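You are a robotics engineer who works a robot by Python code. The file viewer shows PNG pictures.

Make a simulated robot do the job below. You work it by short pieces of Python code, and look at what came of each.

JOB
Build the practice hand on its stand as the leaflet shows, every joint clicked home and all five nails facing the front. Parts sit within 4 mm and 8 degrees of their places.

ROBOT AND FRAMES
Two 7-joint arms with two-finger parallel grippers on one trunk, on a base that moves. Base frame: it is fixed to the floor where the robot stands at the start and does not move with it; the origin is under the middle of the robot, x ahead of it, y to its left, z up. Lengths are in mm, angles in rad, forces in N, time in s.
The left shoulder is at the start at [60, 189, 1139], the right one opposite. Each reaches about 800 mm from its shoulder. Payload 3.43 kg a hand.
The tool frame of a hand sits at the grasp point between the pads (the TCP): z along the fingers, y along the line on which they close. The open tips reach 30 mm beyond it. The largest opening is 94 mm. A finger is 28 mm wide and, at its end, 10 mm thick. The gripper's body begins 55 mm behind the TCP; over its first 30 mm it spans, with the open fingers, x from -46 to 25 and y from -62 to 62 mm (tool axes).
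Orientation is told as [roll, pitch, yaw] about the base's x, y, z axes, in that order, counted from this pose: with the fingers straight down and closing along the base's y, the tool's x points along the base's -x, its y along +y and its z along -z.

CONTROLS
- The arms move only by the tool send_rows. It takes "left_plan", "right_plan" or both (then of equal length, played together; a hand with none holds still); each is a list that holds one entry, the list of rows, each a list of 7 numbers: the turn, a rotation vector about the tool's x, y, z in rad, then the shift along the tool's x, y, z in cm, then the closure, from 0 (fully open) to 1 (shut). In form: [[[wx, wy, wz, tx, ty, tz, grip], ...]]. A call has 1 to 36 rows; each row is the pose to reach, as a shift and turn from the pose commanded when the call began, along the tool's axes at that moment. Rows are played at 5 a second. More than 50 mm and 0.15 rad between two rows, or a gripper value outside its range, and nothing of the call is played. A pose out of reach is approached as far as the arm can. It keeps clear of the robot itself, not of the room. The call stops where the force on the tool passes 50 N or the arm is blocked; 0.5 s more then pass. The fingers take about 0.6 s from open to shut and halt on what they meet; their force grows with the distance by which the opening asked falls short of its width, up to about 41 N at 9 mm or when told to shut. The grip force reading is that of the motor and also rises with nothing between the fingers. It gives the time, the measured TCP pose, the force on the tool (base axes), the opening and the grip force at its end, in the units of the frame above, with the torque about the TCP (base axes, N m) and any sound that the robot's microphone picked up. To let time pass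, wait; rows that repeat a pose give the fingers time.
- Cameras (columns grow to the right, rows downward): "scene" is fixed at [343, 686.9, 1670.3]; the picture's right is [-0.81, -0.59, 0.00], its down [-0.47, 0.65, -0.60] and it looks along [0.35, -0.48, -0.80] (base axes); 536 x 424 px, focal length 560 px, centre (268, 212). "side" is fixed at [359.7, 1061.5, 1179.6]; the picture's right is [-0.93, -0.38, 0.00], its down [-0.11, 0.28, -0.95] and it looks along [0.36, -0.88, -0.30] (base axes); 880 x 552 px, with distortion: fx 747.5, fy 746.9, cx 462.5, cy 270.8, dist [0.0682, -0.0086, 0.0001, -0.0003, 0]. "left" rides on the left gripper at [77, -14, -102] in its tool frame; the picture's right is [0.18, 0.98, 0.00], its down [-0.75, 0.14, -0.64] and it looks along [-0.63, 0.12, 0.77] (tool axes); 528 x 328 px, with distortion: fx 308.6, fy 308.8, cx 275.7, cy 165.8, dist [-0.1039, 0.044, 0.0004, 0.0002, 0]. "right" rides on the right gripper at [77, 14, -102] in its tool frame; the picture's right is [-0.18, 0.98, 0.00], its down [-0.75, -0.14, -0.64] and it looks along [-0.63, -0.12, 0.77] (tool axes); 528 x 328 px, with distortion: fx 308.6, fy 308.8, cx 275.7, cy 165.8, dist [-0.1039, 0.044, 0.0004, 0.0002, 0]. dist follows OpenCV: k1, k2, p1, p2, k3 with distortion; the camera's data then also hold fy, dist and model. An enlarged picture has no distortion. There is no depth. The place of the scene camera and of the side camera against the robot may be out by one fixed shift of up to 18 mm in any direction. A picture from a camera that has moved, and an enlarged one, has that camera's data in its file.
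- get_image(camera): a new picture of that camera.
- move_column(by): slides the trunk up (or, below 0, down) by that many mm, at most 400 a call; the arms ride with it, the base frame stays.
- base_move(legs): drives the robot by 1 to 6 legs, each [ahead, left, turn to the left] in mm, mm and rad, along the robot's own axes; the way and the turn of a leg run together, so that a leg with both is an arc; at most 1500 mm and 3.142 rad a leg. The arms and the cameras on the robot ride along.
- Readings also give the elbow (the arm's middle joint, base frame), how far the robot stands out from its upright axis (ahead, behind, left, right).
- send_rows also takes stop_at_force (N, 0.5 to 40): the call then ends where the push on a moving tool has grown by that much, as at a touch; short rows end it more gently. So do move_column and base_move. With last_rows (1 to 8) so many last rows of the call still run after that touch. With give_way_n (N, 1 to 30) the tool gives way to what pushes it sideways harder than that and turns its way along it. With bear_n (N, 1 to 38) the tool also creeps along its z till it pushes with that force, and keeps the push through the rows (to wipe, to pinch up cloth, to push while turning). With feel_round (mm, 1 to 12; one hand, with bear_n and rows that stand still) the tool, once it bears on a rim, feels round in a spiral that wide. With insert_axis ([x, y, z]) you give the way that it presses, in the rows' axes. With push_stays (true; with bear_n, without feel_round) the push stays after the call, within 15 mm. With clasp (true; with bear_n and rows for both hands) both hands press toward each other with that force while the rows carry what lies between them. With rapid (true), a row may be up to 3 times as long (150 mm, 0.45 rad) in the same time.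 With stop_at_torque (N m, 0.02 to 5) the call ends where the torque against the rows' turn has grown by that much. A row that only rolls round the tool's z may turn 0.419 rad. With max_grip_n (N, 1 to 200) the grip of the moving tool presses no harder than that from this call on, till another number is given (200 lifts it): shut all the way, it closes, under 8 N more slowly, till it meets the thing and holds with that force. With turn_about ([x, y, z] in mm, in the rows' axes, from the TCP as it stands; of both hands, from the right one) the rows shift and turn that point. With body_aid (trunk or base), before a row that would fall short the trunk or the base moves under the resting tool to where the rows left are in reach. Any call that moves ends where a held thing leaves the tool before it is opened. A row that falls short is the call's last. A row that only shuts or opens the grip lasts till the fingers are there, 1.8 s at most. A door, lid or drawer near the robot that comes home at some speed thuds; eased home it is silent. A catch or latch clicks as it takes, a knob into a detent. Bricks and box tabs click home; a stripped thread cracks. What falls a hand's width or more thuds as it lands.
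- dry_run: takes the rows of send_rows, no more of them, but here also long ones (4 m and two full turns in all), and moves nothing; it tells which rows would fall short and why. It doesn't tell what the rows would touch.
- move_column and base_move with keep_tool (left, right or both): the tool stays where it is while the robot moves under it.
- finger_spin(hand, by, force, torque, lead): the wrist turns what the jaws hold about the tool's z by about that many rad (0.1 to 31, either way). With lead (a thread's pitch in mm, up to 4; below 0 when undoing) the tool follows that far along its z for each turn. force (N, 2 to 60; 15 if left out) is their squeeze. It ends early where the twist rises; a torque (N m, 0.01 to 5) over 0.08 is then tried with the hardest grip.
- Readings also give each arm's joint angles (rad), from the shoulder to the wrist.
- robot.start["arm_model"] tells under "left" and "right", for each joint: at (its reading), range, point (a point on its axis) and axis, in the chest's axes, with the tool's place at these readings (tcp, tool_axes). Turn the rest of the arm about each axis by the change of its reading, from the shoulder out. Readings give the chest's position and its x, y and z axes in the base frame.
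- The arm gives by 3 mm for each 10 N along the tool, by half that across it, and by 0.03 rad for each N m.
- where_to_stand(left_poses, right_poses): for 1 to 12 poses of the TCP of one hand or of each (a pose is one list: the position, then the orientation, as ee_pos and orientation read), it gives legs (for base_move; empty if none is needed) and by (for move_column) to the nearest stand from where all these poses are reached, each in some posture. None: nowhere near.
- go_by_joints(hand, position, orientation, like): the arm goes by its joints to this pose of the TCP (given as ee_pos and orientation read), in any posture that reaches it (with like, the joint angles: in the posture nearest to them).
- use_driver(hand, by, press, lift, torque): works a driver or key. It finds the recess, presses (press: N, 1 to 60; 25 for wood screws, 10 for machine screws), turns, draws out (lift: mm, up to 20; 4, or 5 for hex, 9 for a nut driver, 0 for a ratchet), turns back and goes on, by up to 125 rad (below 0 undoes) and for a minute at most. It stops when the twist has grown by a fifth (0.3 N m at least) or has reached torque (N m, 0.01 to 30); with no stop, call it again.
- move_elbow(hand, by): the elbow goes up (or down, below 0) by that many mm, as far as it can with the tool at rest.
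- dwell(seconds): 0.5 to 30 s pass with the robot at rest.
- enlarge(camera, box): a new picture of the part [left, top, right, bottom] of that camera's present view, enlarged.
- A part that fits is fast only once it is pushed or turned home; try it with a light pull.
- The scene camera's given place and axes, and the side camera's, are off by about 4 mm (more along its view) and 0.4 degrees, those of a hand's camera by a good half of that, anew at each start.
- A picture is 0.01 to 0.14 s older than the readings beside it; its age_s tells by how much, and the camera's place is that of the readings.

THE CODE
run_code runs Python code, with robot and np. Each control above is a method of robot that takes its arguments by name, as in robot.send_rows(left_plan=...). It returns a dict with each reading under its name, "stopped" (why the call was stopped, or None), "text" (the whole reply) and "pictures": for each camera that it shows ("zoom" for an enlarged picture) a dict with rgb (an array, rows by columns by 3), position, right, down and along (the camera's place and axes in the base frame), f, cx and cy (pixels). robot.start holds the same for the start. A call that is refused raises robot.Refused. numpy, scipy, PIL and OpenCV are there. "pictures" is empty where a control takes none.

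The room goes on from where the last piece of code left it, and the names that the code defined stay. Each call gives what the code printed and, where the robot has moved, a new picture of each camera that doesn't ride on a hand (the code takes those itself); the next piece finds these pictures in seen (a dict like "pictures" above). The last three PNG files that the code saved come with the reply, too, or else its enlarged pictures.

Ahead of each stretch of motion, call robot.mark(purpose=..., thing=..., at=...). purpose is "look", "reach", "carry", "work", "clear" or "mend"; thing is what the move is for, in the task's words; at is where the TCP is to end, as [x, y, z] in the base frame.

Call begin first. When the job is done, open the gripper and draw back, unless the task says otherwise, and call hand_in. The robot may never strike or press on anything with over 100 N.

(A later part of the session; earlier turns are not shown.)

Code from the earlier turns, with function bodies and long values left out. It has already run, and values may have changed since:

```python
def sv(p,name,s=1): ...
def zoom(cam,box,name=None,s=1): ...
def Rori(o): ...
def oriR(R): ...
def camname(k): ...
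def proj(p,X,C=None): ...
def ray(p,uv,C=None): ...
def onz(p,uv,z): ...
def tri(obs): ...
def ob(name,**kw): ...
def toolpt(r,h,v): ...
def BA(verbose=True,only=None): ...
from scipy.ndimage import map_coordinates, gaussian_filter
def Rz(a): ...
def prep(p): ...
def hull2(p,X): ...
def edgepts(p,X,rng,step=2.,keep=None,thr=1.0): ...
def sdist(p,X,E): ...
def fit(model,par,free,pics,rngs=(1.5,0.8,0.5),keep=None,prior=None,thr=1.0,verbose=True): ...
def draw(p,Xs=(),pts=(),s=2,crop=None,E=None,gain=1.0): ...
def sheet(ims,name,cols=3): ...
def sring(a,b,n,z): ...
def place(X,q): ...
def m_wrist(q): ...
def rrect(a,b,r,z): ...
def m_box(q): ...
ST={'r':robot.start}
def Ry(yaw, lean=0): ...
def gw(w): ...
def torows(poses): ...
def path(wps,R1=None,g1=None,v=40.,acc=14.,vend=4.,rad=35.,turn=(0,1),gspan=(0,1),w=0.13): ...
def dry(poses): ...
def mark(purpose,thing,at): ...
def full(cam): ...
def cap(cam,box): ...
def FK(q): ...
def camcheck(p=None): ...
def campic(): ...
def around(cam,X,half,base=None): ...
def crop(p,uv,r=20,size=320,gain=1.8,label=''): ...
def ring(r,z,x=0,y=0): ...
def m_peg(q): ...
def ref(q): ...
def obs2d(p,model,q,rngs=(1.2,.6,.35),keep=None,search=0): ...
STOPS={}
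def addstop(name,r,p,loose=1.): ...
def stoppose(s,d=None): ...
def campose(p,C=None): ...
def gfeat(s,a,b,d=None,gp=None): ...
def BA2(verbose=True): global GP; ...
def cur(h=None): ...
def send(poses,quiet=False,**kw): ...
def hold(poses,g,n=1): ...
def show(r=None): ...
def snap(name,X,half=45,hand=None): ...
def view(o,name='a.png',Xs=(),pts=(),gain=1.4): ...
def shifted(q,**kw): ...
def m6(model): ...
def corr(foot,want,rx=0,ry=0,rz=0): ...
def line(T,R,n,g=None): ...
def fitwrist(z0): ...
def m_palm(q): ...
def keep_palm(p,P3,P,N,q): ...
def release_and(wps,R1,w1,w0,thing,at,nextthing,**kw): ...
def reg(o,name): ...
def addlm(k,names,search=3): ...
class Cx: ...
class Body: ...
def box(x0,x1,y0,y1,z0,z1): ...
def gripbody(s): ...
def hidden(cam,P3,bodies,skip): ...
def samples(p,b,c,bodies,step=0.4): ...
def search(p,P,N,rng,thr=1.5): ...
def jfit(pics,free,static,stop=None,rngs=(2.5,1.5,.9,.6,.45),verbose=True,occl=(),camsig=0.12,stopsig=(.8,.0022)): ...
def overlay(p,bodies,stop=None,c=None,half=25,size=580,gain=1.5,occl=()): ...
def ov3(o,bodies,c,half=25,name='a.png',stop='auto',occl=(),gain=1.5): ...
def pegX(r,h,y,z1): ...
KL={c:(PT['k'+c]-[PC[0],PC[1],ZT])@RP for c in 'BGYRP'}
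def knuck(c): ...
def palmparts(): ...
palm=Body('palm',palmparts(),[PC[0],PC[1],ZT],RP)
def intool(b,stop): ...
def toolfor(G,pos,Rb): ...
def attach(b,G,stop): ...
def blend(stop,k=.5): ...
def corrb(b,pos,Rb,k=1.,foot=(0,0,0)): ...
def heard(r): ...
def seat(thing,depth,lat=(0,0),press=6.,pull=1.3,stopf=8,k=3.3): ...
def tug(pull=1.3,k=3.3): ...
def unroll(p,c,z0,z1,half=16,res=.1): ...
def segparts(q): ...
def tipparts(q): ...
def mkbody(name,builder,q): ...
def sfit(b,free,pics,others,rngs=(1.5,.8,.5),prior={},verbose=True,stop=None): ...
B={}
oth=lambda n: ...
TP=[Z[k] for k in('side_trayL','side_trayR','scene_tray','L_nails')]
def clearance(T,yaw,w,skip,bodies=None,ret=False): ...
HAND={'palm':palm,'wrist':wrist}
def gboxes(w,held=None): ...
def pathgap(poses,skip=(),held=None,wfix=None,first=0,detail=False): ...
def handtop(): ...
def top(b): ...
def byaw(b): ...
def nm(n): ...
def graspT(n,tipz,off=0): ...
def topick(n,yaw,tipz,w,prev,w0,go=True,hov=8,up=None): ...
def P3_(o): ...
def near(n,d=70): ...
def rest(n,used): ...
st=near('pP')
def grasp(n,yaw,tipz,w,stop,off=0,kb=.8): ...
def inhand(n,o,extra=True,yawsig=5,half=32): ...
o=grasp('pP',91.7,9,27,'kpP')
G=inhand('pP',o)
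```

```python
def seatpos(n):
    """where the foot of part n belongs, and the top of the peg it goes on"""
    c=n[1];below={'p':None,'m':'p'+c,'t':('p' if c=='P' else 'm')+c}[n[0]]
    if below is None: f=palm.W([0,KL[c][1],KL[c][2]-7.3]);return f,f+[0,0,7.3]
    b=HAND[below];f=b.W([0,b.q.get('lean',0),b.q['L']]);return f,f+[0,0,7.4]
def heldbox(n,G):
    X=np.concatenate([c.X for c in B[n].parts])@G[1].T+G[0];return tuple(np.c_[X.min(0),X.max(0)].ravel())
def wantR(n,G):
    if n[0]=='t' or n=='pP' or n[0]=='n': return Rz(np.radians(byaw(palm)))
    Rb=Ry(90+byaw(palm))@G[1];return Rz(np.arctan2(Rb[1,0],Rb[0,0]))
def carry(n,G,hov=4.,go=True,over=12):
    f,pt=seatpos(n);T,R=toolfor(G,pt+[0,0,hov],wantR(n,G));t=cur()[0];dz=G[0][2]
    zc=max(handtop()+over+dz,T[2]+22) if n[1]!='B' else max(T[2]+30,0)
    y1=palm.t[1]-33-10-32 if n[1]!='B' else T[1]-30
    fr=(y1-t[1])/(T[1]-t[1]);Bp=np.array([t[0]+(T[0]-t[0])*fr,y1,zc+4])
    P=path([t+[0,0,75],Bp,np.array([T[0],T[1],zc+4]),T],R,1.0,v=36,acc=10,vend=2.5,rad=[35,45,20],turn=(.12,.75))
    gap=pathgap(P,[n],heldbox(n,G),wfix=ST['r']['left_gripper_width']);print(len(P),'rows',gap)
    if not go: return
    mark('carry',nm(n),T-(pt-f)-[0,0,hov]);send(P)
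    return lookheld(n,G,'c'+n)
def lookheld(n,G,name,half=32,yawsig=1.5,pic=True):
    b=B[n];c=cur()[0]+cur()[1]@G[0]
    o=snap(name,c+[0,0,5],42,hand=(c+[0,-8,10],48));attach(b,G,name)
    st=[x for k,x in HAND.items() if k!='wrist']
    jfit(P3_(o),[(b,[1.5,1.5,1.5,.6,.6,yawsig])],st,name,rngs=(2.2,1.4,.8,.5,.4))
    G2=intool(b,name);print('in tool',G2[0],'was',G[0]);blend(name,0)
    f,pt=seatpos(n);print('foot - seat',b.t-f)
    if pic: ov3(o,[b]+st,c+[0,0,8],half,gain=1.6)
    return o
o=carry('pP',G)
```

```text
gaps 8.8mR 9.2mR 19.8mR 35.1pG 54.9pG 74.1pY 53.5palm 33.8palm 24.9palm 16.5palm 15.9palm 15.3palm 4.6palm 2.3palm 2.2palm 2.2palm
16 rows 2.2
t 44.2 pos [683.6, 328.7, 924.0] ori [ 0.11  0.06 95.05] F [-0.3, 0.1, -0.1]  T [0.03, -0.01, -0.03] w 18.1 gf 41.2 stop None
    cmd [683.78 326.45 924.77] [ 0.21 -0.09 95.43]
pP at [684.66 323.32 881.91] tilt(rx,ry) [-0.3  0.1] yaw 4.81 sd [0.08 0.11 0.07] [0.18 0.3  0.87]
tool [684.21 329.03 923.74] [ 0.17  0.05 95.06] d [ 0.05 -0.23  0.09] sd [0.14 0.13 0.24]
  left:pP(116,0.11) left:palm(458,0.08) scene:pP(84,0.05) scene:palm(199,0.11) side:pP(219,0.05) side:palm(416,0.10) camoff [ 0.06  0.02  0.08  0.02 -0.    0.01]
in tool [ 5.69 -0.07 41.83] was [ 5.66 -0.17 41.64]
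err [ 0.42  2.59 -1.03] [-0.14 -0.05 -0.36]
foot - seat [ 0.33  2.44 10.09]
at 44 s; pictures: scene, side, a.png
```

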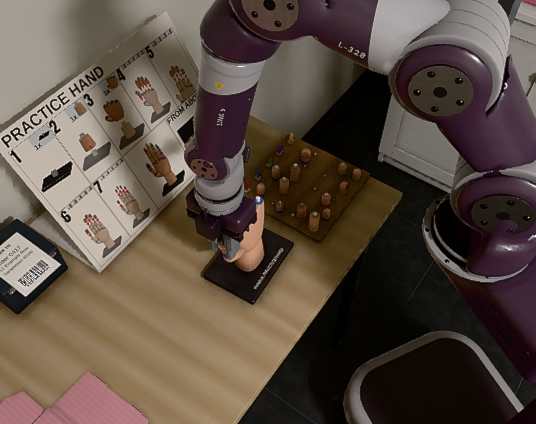

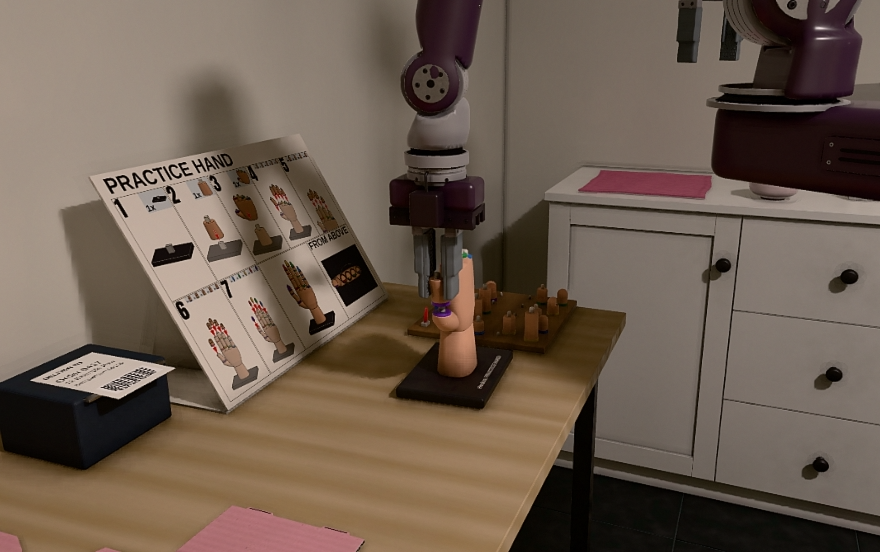

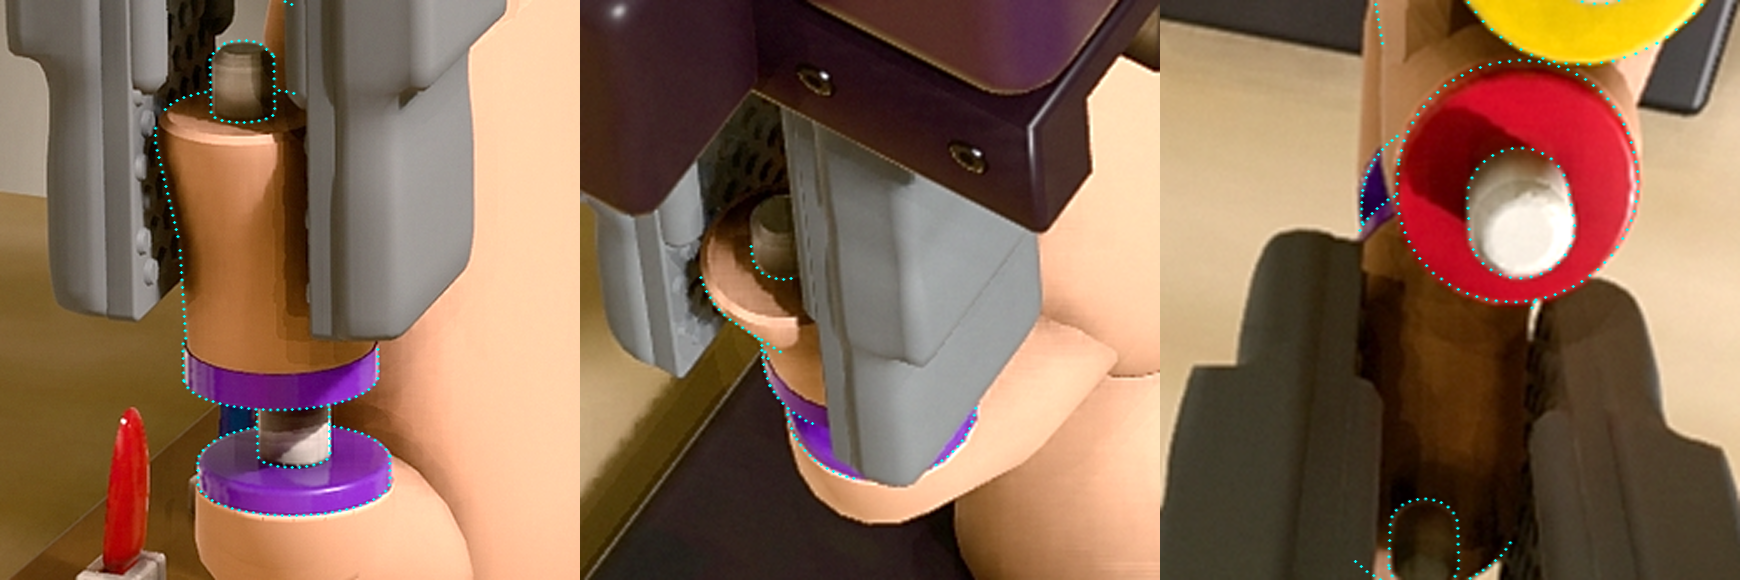

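```python
def align(n,G,gap=1.5,pic=False):
    b=B[n];f,pt=seatpos(n);Rb=wantR(n,G) if (n[0]=='t' or n=='pP') else Rz(np.radians(byaw(b)))
    T,R=corrb(b,pt+[0,0,gap],Rb,.6);mark('carry',nm(n),T-[0,0,gap+7.3]);send(line(T,R,2))
    return lookheld(n,G,'a'+n,pic=pic)
def finish(n,G,press=6.):
    b=B[n];f,pt=seatpos(n);e=b.t-f
    if np.linalg.norm(e[:2])>1.2: print('too far off');return False
    ok=seat(nm(n),e[2],lat=-.7*e[:2],press=press,k=2.7,pull=1.0)
    o=lookheld(n,G,'i'+n);return ok
o=align('pP',G);ok=finish('pP',G)
```

```text
t 45.5 pos [683.4, 325.0, 922.0] ori [ 0.23  0.   95.57] F [0.2, 0.3, -0.4]  T [-0.01, 0.03, 0.03] w 18.1 gf 41.0 stop None
    cmd [683.4  323.87 923.49] [ 0.13 -0.26 95.64]
pP at [684.84 320.32 880.27] tilt(rx,ry) [-0.25  0.21] yaw 5.53 sd [0.08 0.11 0.07] [0.17 0.31 0.88]
tool [684.37 325.59 922.44] [ 0.31 -0.05 95.56] d [0.35 0.19 0.69] sd [0.14 0.13 0.23]
  left:pP(107,0.13) left:palm(475,0.08) scene:pP(88,0.06) scene:palm(211,0.14) side:pP(214,0.07) side:palm(416,0.11) camoff [ 0.04 -0.    0.04  0.07  0.01 -0.01]
in tool [ 5.32 -0.19 42.17] was [ 5.66 -0.17 41.64]
err [ 0.97  1.72 -1.05] [-0.23  0.16 -0.07]
foot - seat [ 0.52 -0.56  8.45]
t 46.5 pos [684.2, 326.1, 913.2] ori [ 0.23  0.   95.57] F [-0.3, 0.2, 2.2]  T [-0.03, 0.03, 0.02] w 18.1 gf 40.8 stop None
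    cmd [683.04 324.26 914.75] [ 0.13 -0.26 95.64]
t 47.4 pos [684.0, 325.9, 913.4] ori [ 0.    0.11 95.63] F [1.9, 0.9, 15.5]  T [-0.04, 0.03, 0.0] w 18.1 gf 40.6 stop None
    ['heard: snap']
    cmd [683.04 324.26 908.75] [ 0.13 -0.26 95.64]
t 48.0 pos [684.1, 325.6, 913.6] ori [ 0.17  0.06 95.68] F [2.6, -0.6, -5.9]  T [0.1, -0.17, 0.0] w 18.1 gf 41.3 stop None
    cmd [683.04 324.26 916.09] [ 0.13 -0.26 95.64]
pull -5.9 holds
pP at [684.05 321.05 871.69] tilt(rx,ry) [0.41 0.2 ] yaw 4.95 sd [0.1  0.12 0.08] [0.19 0.32 0.94]
tool [683.85 326.34 913.85] [ 0.14  0.   95.66] d [ 0.16  0.05 -0.15] sd [0.14 0.13 0.22]
  left:pP(105,0.09) left:palm(464,0.09) scene:pP(81,0.05) scene:palm(164,0.11) side:pP(217,0.10) side:palm(272,0.10) camoff [0.   0.06 0.07 0.06 0.01 0.01]
in tool [ 5.28  0.22 42.15] was [ 5.66 -0.17 41.64]
err [ 0.81  2.08 -2.24] [-0.26 -0.02  0.02]
foot - seat [-0.28  0.17 -0.13]
at 48 s; pictures: scene, side, a.png
```

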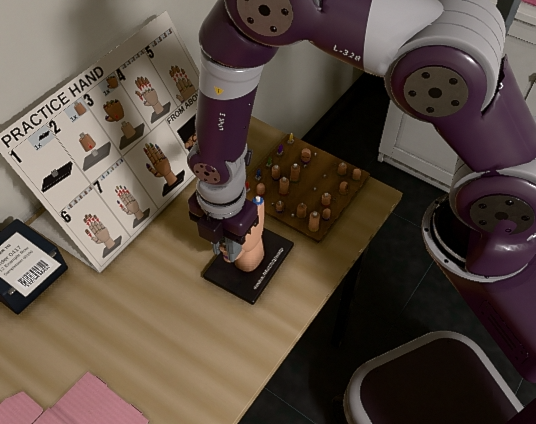

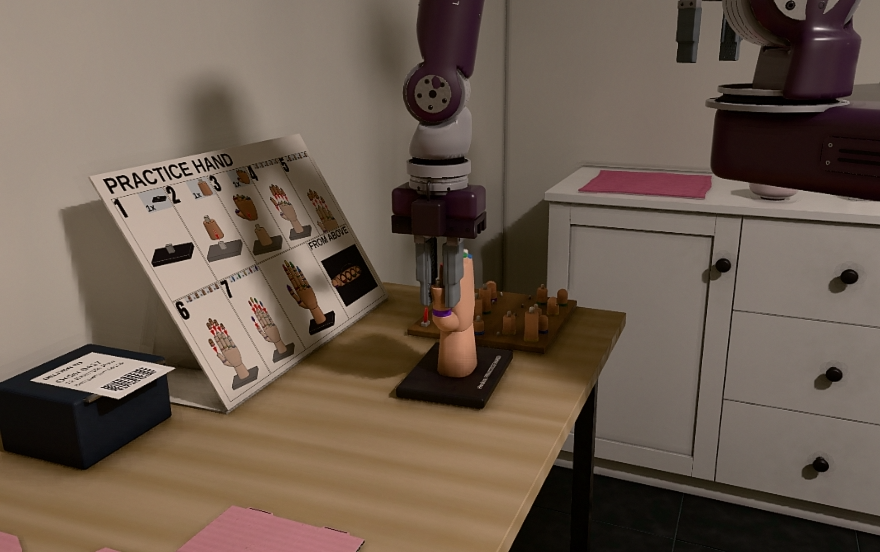

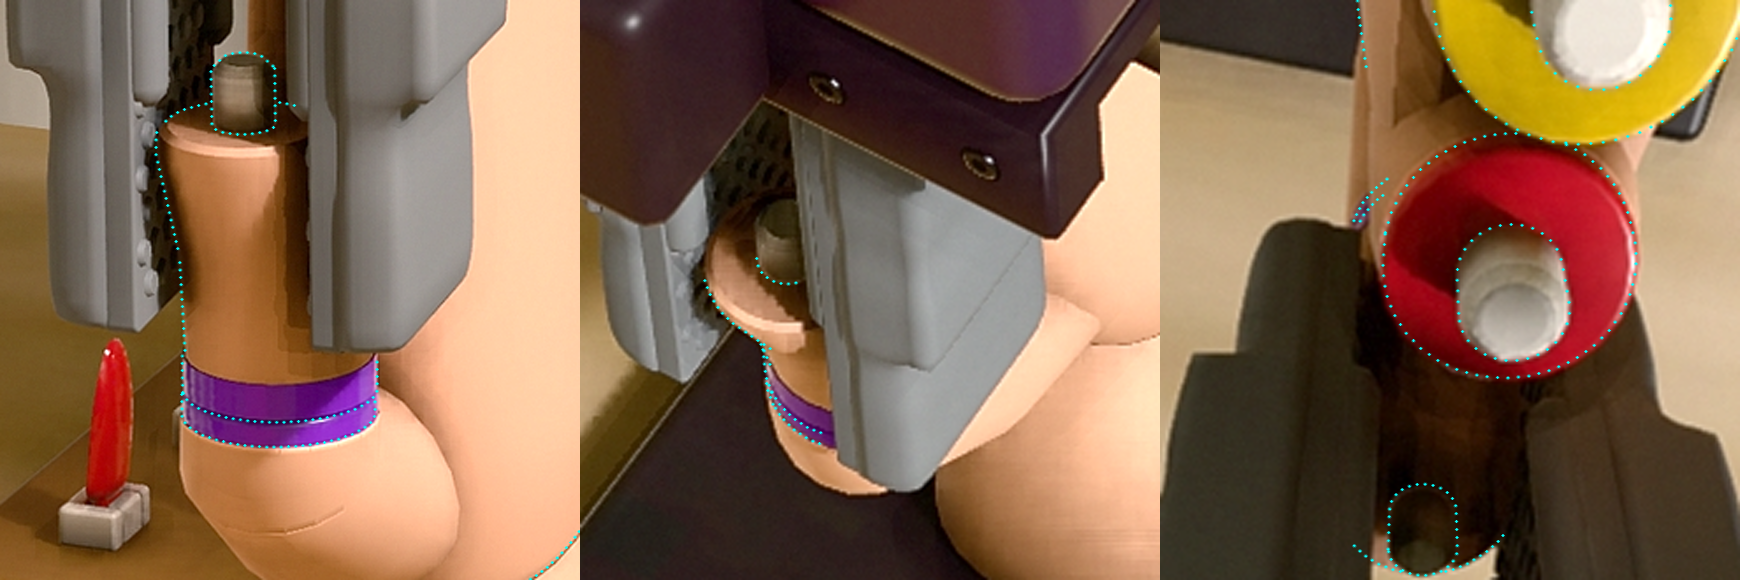

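```python
def mounted(n):
    b=B.pop(n);f,_=seatpos(n);b.t=f.copy();b.R=Rz(np.radians(byaw(b)));HAND[n]=b
    s='i'+n;t,R=stoppose(STOPS[s]);tc,Rc=cur();ST['cmd']=(tc+.5*np.r_[(t-tc)[:2],(t-tc)[2]+1.5],Rc)
def choose(n,tipz,w,yaws=range(40,151,5),want=4.5):
    c=[(yw,clearance(graspT(n,tipz),yw,w,[n])[0]) for yw in yaws];print(n,c)
    return max(c,key=lambda a:min(a[1],want)-abs(a[0]-95)*.02)[0]
def hoverfit(n,o,pic=False,yawsig=.1):
    b=B[n];st=near(n);t0=b.t.copy()
    jfit(P3_(o),[(b,[.5,.5,.05,.05,.05,yawsig])],st,'k'+n,occl=rest(n,st));print('moved',b.t-t0)
    if pic: ov3(o,[b]+st,b.W([0,0,18]),32,occl=rest(n,st),gain=2.2)
def grasp(n,yaw,tipz,w,stop,off=0,kb=.7):
    blend(stop,kb);T=graspT(n,tipz,off);t,R=cur();cl=clearance(T,yaw,w,[n]);print('clear',cl)
    mark('reach',nm(n),T)
    P=path([np.array([T[0],T[1],t[2]-min(10,(t[2]-T[2])*.35)]),T],Ry(yaw),gw(w),v=15,acc=6,vend=1.5,rad=6,turn=(0,.4),gspan=(0,.3))
    send(P);send([(*cur(),1.0)])
    b=B[n];o=snap('g'+n,b.W([0,0,20]),40,hand=(b.W([0,0,20]),40));return o
mounted('pP')
n='pR';w=2*B[n].q['rb']+7;yw=choose(n,9,w)
o=topick(n,yw,9,w,nm('pP'),30);hoverfit(n,o)
o=grasp(n,yw,9,w,'k'+n);G=inhand(n,o,yawsig=.1)
```

```text
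pR [(40, 1.9), (45, 4.2), (50, 6.7), (55, 7.1), (60, 7.1), (65, 6.8), (70, 6.3), (75, 5.6), (80, 4.9), (85, 4.5), (90, 4.8), (95, 5.8), (100, 7.5), (105, 8.9), (110, 10.7), (115, 12.6), (120, 12.0), (125, 10.2), (130, 8.1), (135, 5.7), (140, 3.3), (145, 1.2), (150, 0.4)]
gaps 4.4pP 4.4pP 11.5palm 23.5palm 22.7palm 25.3palm 29.7palm 41.5palm 65.0palm 54.6pR 32.6pR 18.7pR 13.3pR
13 rows, gap 4.4
t 49.5 pos [683.8, 326.2, 913.4] ori [ 0.17  0.06 95.68] F [0.3, 0.1, -1.0] [0.16, 0.52, 0.19] T [0.01, 0.01, -0.03] w 30.1 gf 0.1 stop None
    cmd [683.44 325.3  915.72] [ 0.13 -0.26 95.64]
t 52.5 pos [725.1, 94.6, 853.2] ori [ 0.    0.4  94.82] F [-0.9, 0.2, 0.4]  T [0.0, 0.0, 0.0] w 26.3 gf 0.0 stop None
    cmd [729.86  93.35 852.78] [ 0.  0. 95.]
pR at [729.87  93.33 771.38] tilt(rx,ry) [ 0.01 -0.01] yaw 0.00 sd [0.04 0.05 0.04] [0.05 0.05 0.1 ]
tool [725.95  93.71 853.87] [ 0.06  0.21 94.84] d [ 0.28 -0.99  0.59] sd [0.14 0.12 0.15]
  left:mB(204,0.09) left:mY(87,0.07) left:pB(226,0.06) left:pG(173,0.05) left:pR(277,0.05) scene:mB(207,0.05) scene:mY(263,0.05) scene:pB(90,0.06) scene:pG(36,0.09) scene:pR(267,0.08) side:mB(171,0.03) side:mY(266,0.05) side:pG(187,0.04) side:pR(139,0.04) camoff [ 0.04  0.04  0.01 -0.04 -0.    0.01]
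moved [ 0.01 -0.02 -0.  ]
err [-3.91  0.36  1.09] [-0.21  0.05 -0.16]
clear (5.8, 'pB')
t 54.1 pos [729.6, 93.2, 810.9] ori [ 0.    0.4  94.82] F [0.1, 0.5, -0.6]  T [0.0, 0.01, 0.0] w 26.3 gf 0.1 stop None
    cmd [729.87  93.33 810.38] [ 0.  0. 95.]
t 54.7 pos [729.2, 92.6, 810.8] ori [ 0.06  0.4  94.82] F [-0.2, 0.4, -0.9] [-0.05, 0.0, 0.07] T [-0.03, 0.02, 0.0] w 16.5 gf 41.0 stop None
    cmd [729.87  93.33 810.38] [ 0.  0. 95.]
pR at [729.61  95.29 771.45] tilt(rx,ry) [3.25 1.6 ] yaw 0.06 sd [0.1  0.1  0.08] [0.2  0.19 0.1 ]
tool [730.59  92.72 810.98] [ 0.16  0.35 94.8 ] d [0.53 0.05 0.97] sd [0.12 0.11 0.12]
  left:mB(99,0.10) left:mY(174,0.08) left:pB(196,0.06) left:pG(163,0.03) left:pR(142,0.08) scene:mB(210,0.05) scene:mY(263,0.05) scene:pG(13,0.07) scene:pR(98,0.18) side:mB(174,0.03) side:mY(264,0.05) side:pG(41,0.07) side:pR(31,0.13) camoff [ 0.04  0.04  0.03 -0.03  0.01 -0.01]
in tool [-2.89  0.64 39.52] tilt [ 3.72 -1.16]
err [ 0.72 -0.62  0.6 ] [-0.36  0.13 -0.2 ]
at 55 s; pictures: scene, side, a.png
```

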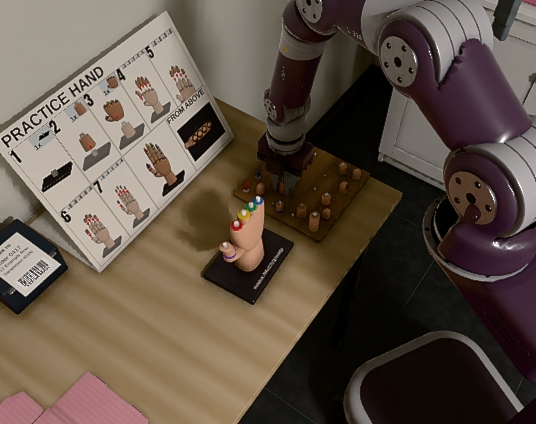

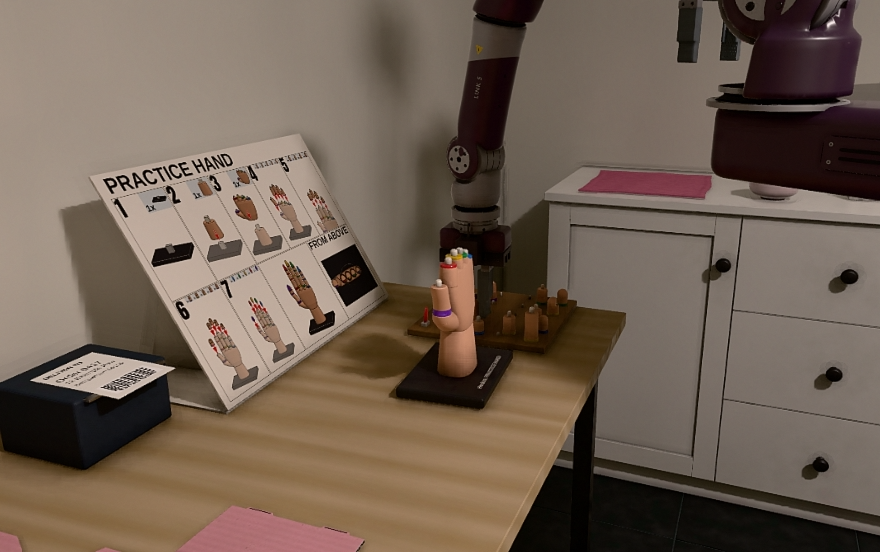

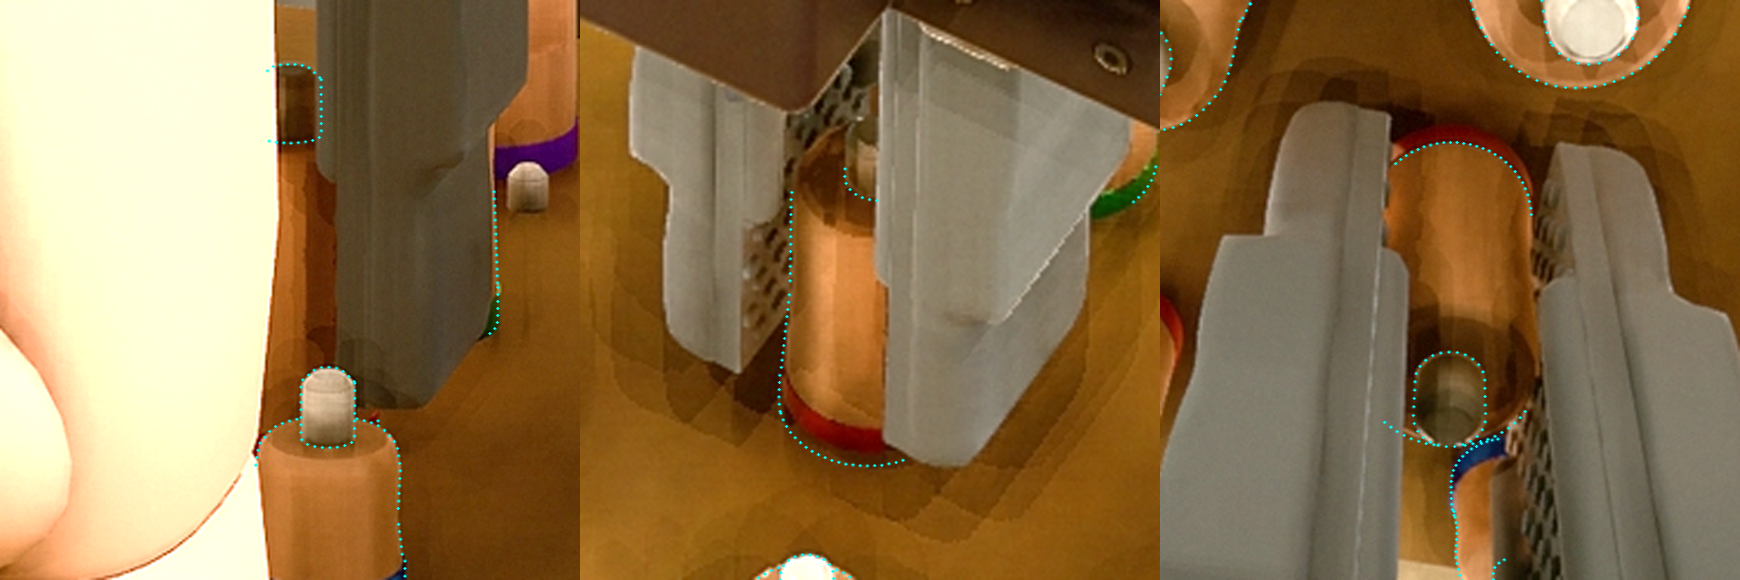

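```python
def colscore(p,c):
    k='_s'+c
    if k not in p:
        im=gaussian_filter(np.asarray(p['rgb']).astype(np.float32),(.8,.8,0));n=(im+1)/(im.sum(2,keepdims=True)+6);r,g,b=n[...,0],n[...,1],n[...,2]
        p[k]={'R':(r-g)*.7,'Y':(g-b)*1.3,'G':g-r,'B':b-r,'P':b-g}[c]
    return p[k]
def search(p,P,N,rng,thr=1.5,col=None,mm=.2):
    im=prep(p);t=np.arange(-rng-.5,rng+.51,0.25);S=P[:,None,:]+t[None,:,None]*N[:,None,:]-0.5
    v=np.stack([map_coordinates(im[...,c],[S[...,1],S[...,0]],order=1,mode='nearest') for c in range(3)],-1)
    g=np.linalg.norm(v[:,4:]-v[:,:-4],axis=-1);tt=t[2:-2]
    if col:
        sc=colscore(p,col[0]);d=max(2.,.5/mm);S=S[:,2:-2]
        f=lambda e:map_coordinates(sc,[S[...,1]+e*N[:,None,1],S[...,0]+e*N[:,None,0]],order=1,mode='nearest')
        g=np.minimum(g,25)*np.clip(col[1]*(f(-d)-f(d))/.08,0,1)+1e-3*g
    j=np.argmax(g*np.exp(-0.4*(tt/rng)**2),1);gm=g[np.arange(len(j)),j]
    w=np.clip(g-0.7*gm[:,None],0,None)*(np.abs(tt[None]-tt[j][:,None])<=1.5);off=(w*tt).sum(1)/np.maximum(w.sum(1),1e-9)
    return off,(gm>thr)&(j>0)&(j<len(tt)-1),gm
import inspect
_search=search
CURC={}
_samples=samples
def samples(p,b,c,bodies,step=0.4):
    r=_samples(p,b,c,bodies,step);CURC['col']=getattr(c,'col',None);CURC['mm']=r[3] if r else .2;return r
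def search(p,P,N,rng,thr=1.5): return _search(p,P,N,rng,thr,CURC.get('col'),CURC.get('mm',.2))
def mkbody(name,builder,q):
    b=Body(name,[Cx(X,u,k,w=w) for X,u,k,w in builder(q)],[q['x'],q['y'],q['z']],Rz(np.radians(q.get('yaw',0))));b.q=q;b.builder=builder;colour(b);return b
def colour(b):
    if getattr(b,'builder',None) in(segparts,tipparts): b.parts[0].col=(b.name[1],1)
for b in list(B.values())+list(HAND.values()): colour(b)
def inhand(n,o,yawsig=.1,half=32,pic=True):
    b=B[n];st=near(n);jfit(P3_(o),[],st,'g'+n,occl=rest('x',st),verbose=False)
    t,R=stoppose(STOPS['g'+n]);l=R.T@(b.W([0,b.q.get('lean',0)/2,0])-t);b.t=b.t-R[:,1]*l[1]
    jfit(P3_(o),[(b,[.7,.7,.3,.4,.4,yawsig])],st,'g'+n,occl=rest(n,st),rngs=(1.2,.8,.5,.4))
    G=intool(b,'g'+n);print('in tool',G[0],'tilt',np.degrees(G[1][:2,2]))
    if pic: ov3(o,[b]+st,b.W([0,0,18]),half,occl=rest(n,st),gain=2.2)
    return G
B['pR']=mkbody('pR',segparts,B['pR'].q)
G=inhand('pR',o)
```

```text
pR at [730.59  93.05 771.32] tilt(rx,ry) [-0.09  0.17] yaw -0.00 sd [0.11 0.09 0.08] [0.18 0.19 0.1 ]
tool [730.58  92.72 810.98] [ 0.12  0.32 94.81] d [0.52 0.05 0.97] sd [0.12 0.11 0.12]
  left:mB(100,0.10) left:mY(163,0.08) left:pB(197,0.05) left:pG(163,0.04) left:pR(158,0.07) scene:mB(211,0.05) scene:mY(239,0.04) scene:pG(15,0.09) scene:pR(93,0.07) side:mB(173,0.03) side:mY(236,0.05) side:pG(41,0.07) side:pR(28,0.11) camoff [ 0.05  0.03  0.02 -0.05  0.01 -0.01]
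in tool [-0.55 -0.11 39.65] tilt [ 0.24 -0.06]
at 55 s; pictures: a.png
```

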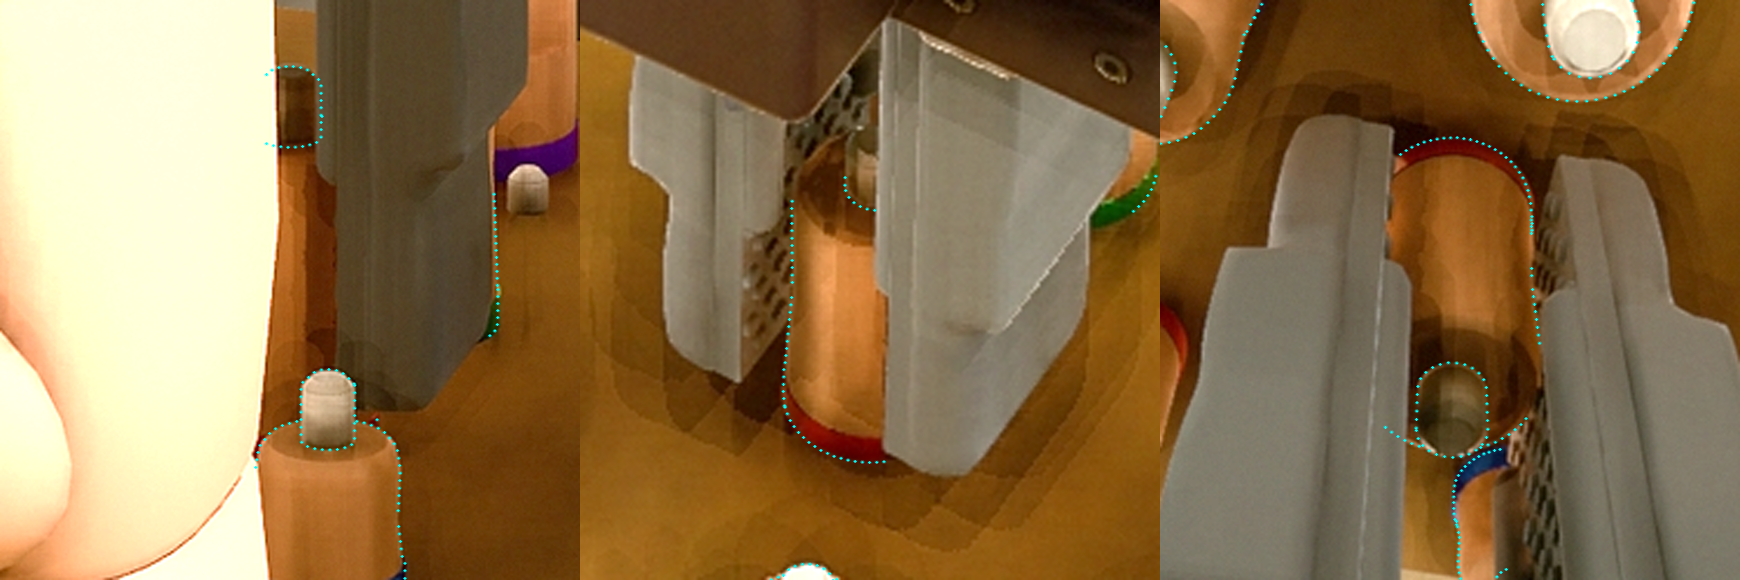

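```python
def lookheld(n,G,name,half=32,yawsig=None,pic=True):
    b=B[n];c=cur()[0]+cur()[1]@G[0]
    if yawsig is None: yawsig=.3
    o=snap(name,c+[0,0,5],42,hand=(c+[0,-8,8],50));attach(b,G,name)
    st=[x for k,x in HAND.items() if k!='wrist']
    jfit([o['left']],[],st,name,occl=[b],rngs=(2.5,1.5,.8),verbose=False,stopsig=(.9,.0016));attach(b,G,name)
    jfit(P3_(o),[(b,[.8,.8,.8,.35,.35,yawsig])],st,name,rngs=(1.4,.9,.6,.4))
    G2=intool(b,name);print('in tool',G2[0],'was',G[0]);blend(name,0)
    f,pt=seatpos(n);print('foot - seat',b.t-f)
    if pic: ov3(o,[b]+st,c+[0,0,8],half,gain=1.6)
    return o
def carry(n,G,hov=5.,go=True,over=12,side=0.):
    f,pt=seatpos(n);T,R=toolfor(G,pt+[0,0,hov]+palm.R[:,1]*side,wantR(n,G));t=cur()[0];dz=G[0][2]
    ylim=(f-palm.t)@palm.R[:,1]+12
    X=np.concatenate([b.W(c.X) for b in HAND.values() for c in b.parts]);ht=X[(X-palm.t)@palm.R[:,1]<ylim-6,2].max()
    zc=max(ht+over+dz,T[2]+20)
    y1=min(palm.t[1]-33-10-30,T[1]-40)
    fr=(y1-t[1])/(T[1]-t[1]);Bp=np.array([t[0]+(T[0]-t[0])*fr,y1,zc+3])
    P=path([t+[0,0,75],Bp,np.array([T[0],T[1],zc+3]),T],R,1.0,v=36,acc=10,vend=2.5,rad=[35,45,20],turn=(.12,.75))
    gap=pathgap(P,[n],heldbox(n,G),wfix=ST['r']['left_gripper_width']);print(len(P),'rows',gap)
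    if not go or gap<1.5: print('not run');return
    mark('carry',nm(n),T-(pt-f)-[0,0,hov]);send(P)
    return lookheld(n,G,'c'+n)
def align(n,G,gap=1.6,pic=False,k=.85):
    b=B[n];f,pt=seatpos(n);Rb=wantR(n,G) if (n[0]=='t' or n=='pP') else Rz(np.radians(byaw(b)))
    aim=pt+[0,0,gap];aim[:2]+=(1-k)*np.clip((b.t-pt)[:2],-3,3)
    T,R=corrb(b,aim,Rb,.6);mark('carry',nm(n),T-[0,0,gap+7.3]);send(line(T,R,2))
    return lookheld(n,G,'a'+n,pic=pic)
print(ST['r']['time'],cur()[0],n)
blend('gpR',.4)
o=carry('pR',G)
```

```text
54.7 [730.23  93.02 810.68] pR
err [ 0.36 -0.3   0.3 ] [-0.15  0.02 -0.09]
gaps 8.6pB 9.4pB 14.0pB 30.7pG 57.9pG 64.4palm 49.2palm 38.2palm 32.3palm 25.7palm 23.9palm 18.5palm 10.4palm 4.9palm
14 rows 4.9
t 58.1 pos [688.0, 297.8, 973.1] ori [-0.29  0.29 95.23] F [0.1, -0.4, 0.8]  T [0.02, 0.02, 0.0] w 16.5 gf 40.2 stop None
    cmd [686.47 295.6  973.65] [-0.06  0.24 95.16]
pR at [687.52 297.93 933.71] tilt(rx,ry) [ 0.34 -0.04] yaw 0.40 sd [0.1  0.15 0.06] [0.24 0.16 0.3 ]
tool [687.48 297.37 973.51] [-0.22  0.2  95.23] d [-0.2  -0.45  0.55] sd [0.15 0.17 0.32]
  left:pP(3,0.54) left:pR(117,0.10) left:palm(529,0.14) scene:pP(205,0.09) scene:pR(69,0.15) scene:palm(420,0.08) side:pP(145,0.05) side:pR(178,0.05) side:palm(459,0.07) camoff [ 0.16 -0.08  0.18  0.02 -0.01 -0.  ]
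in tool [-0.69  0.06 39.79] was [-0.55 -0.11 39.65]
err [ 1.01  1.77 -0.14] [ 0.05 -0.16  0.08]
foot - seat [ 0.94  1.94 12.02]
at 58 s; pictures: scene, side, a.png
```

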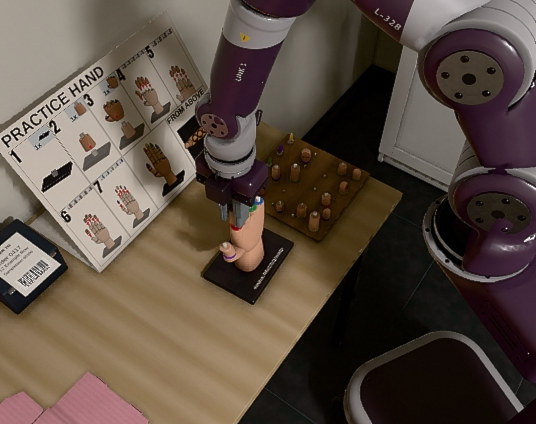

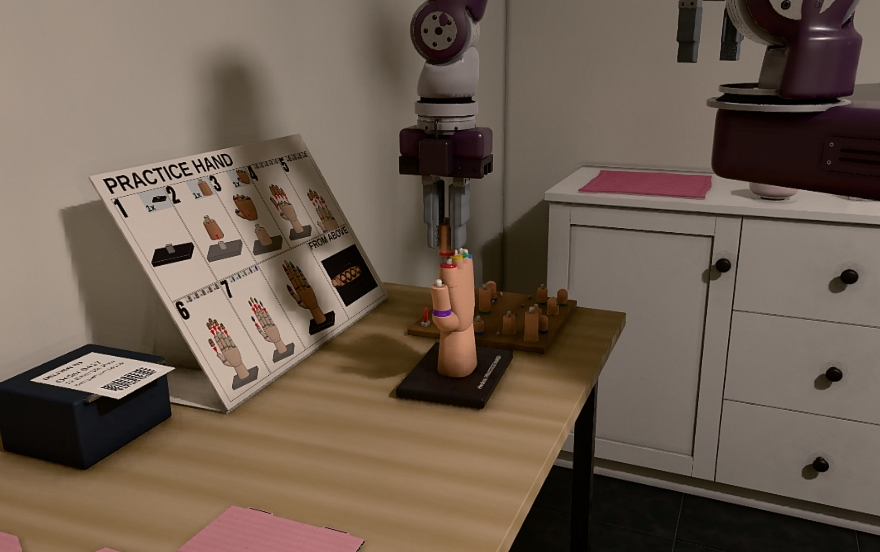

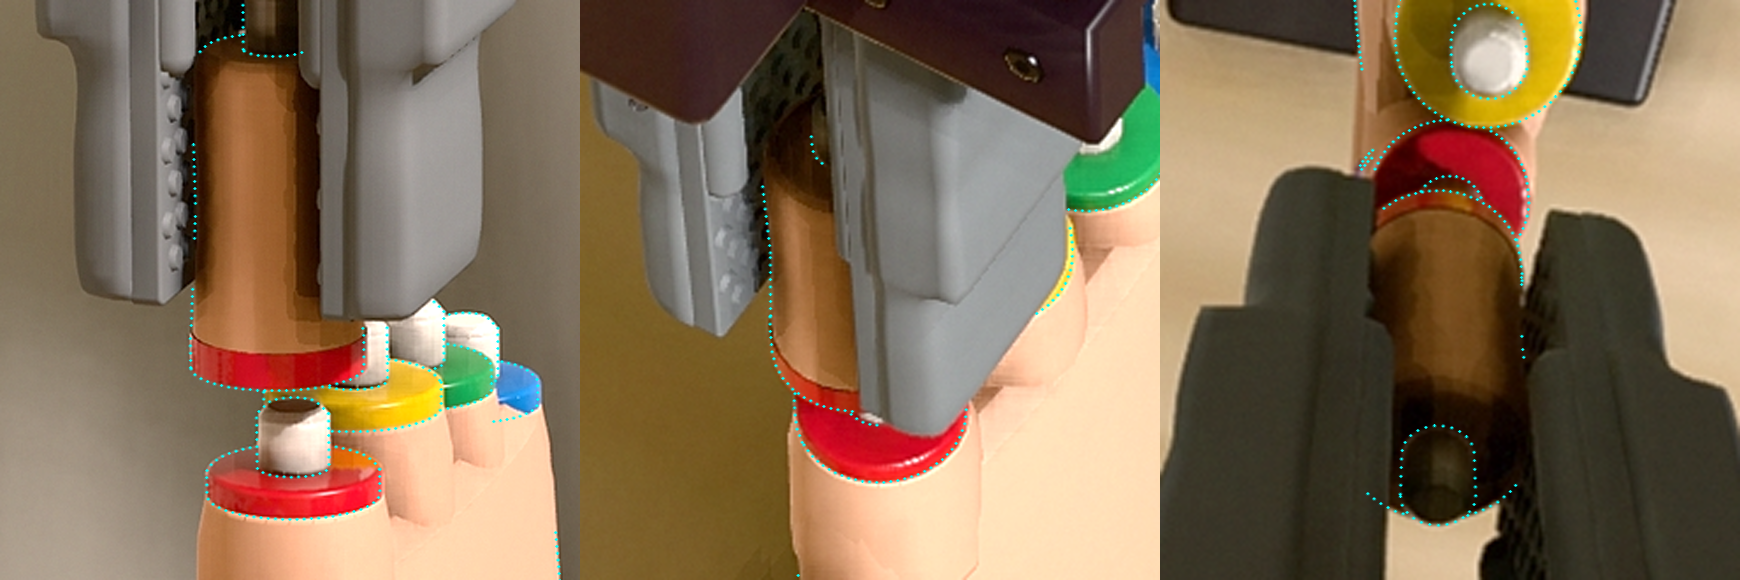

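```python
jfit(P3_(o),[(palm,[.3,.3,.2,.15,.15,.3])],[],'cpR',occl=[B['pR'],HAND['pP']],rngs=(.8,.5,.4),camsig=.04)
jfit([o['side'],o['scene']],[(HAND['pP'],[.3,.3,.2,.3,.3,1])],[],'cpR',occl=[B['pR'],palm],rngs=(.8,.5,.4),camsig=.04)
o=align('pR',G);ok=finish('pR',G)
```

```text
palm at [689.41 263.14 833.69] tilt(rx,ry) [ 0.06 -0.01] yaw 5.20 sd [0.12 0.12 0.07] [0.06 0.07 0.06]
tool [687.31 297.35 973.15] [-0.2   0.17 95.22] d [-0.38 -0.47  0.19] sd [0.15 0.18 0.37]
  left:palm(526,0.13) scene:palm(414,0.07) side:palm(464,0.06) camoff [-0.01 -0.01  0.02  0.01 -0.    0.  ]
pP at [684.17 320.82 871.91] tilt(rx,ry) [ 0.03 -0.  ] yaw 5.27 sd [0.15 0.12 0.09] [0.2  0.23 0.76]
tool [687.68 297.82 972.96] [-0.23  0.16 95.26] d [0. 0. 0.] sd [0.8 0.8 0.8]
  scene:pP(204,0.07) side:pP(146,0.04) camoff [-0.01 -0.01  0.01  0.01]
t 59.0 pos [685.2, 294.3, 969.8] ori [-0.29  0.29 95.23] F [-0.5, -0.7, 0.4]  T [0.03, 0.0, 0.0] w 16.5 gf 41.3 stop None
    cmd [685.54 294.01 970.61] [-0.02  0.44 95.16]
pR at [685.71 295.18 930.59] tilt(rx,ry) [ 0.15 -0.16] yaw 0.41 sd [0.11 0.18 0.06] [0.26 0.17 0.3 ]
tool [685.56 294.59 970.57] [-0.18  0.25 95.17] d [0.32 0.58 0.2 ] sd [0.15 0.17 0.34]
  left:pR(122,0.11) left:palm(531,0.14) scene:pP(215,0.07) scene:pR(61,0.16) scene:palm(335,0.07) side:pP(164,0.04) side:pR(185,0.06) side:palm(400,0.09) camoff [-0.04  0.02  0.04  0.05  0.01 -0.01]
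in tool [-0.75 -0.07 39.98] was [-0.55 -0.11 39.65]
err [ 0.02  0.58 -0.04] [ 0.21 -0.15  0.02]
foot - seat [-0.71 -0.7   8.82]
t 60.3 pos [686.1, 295.3, 961.1] ori [-0.17  0.46 95.34] F [0.3, -0.2, 1.2]  T [-0.05, -0.02, -0.02] w 16.5 gf 41.3 stop None
    ['heard: snap']
    cmd [686.04 294.5  961.48] [-0.02  0.44 95.16]
t 61.2 pos [686.0, 295.2, 961.1] ori [-0.29  0.4  95.28] F [-1.2, 2.0, 13.2]  T [-0.02, 0.11, 0.03] w 16.5 gf 40.8 stop None
    cmd [686.04 294.5  955.48] [-0.02  0.44 95.16]
t 61.9 pos [686.0, 294.8, 961.2] ori [-0.17  0.29 95.28] F [0.7, 1.9, -4.1]  T [0.11, -0.04, 0.0] w 16.5 gf 41.0 stop None
    cmd [686.04 294.5  961.97] [-0.02  0.44 95.16]
pull -4.1 holds
pR at [686.59 295.67 921.42] tilt(rx,ry) [-0.02 -0.1 ] yaw 0.45 sd [0.1  0.15 0.08] [0.24 0.16 0.3 ]
tool [686.45 295.4  961.22] [-0.12  0.25 95.22] d [-0.34  0.15  0.98] sd [0.14 0.16 0.31]
  left:pR(143,0.14) left:palm(521,0.12) scene:pP(231,0.08) scene:pR(67,0.09) scene:palm(278,0.08) side:pP(204,0.04) side:pR(141,0.11) side:palm(241,0.07) camoff [-0.09 -0.    0.01 -0.04 -0.01 -0.02]
in tool [-0.43 -0.07 39.8 ] was [-0.55 -0.11 39.65]
err [ 0.42  0.9  -0.76] [ 0.2  -0.09  0.07]
foot - seat [ 0.17 -0.22 -0.35]
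at 62 s; pictures: scene, side, a.png
```

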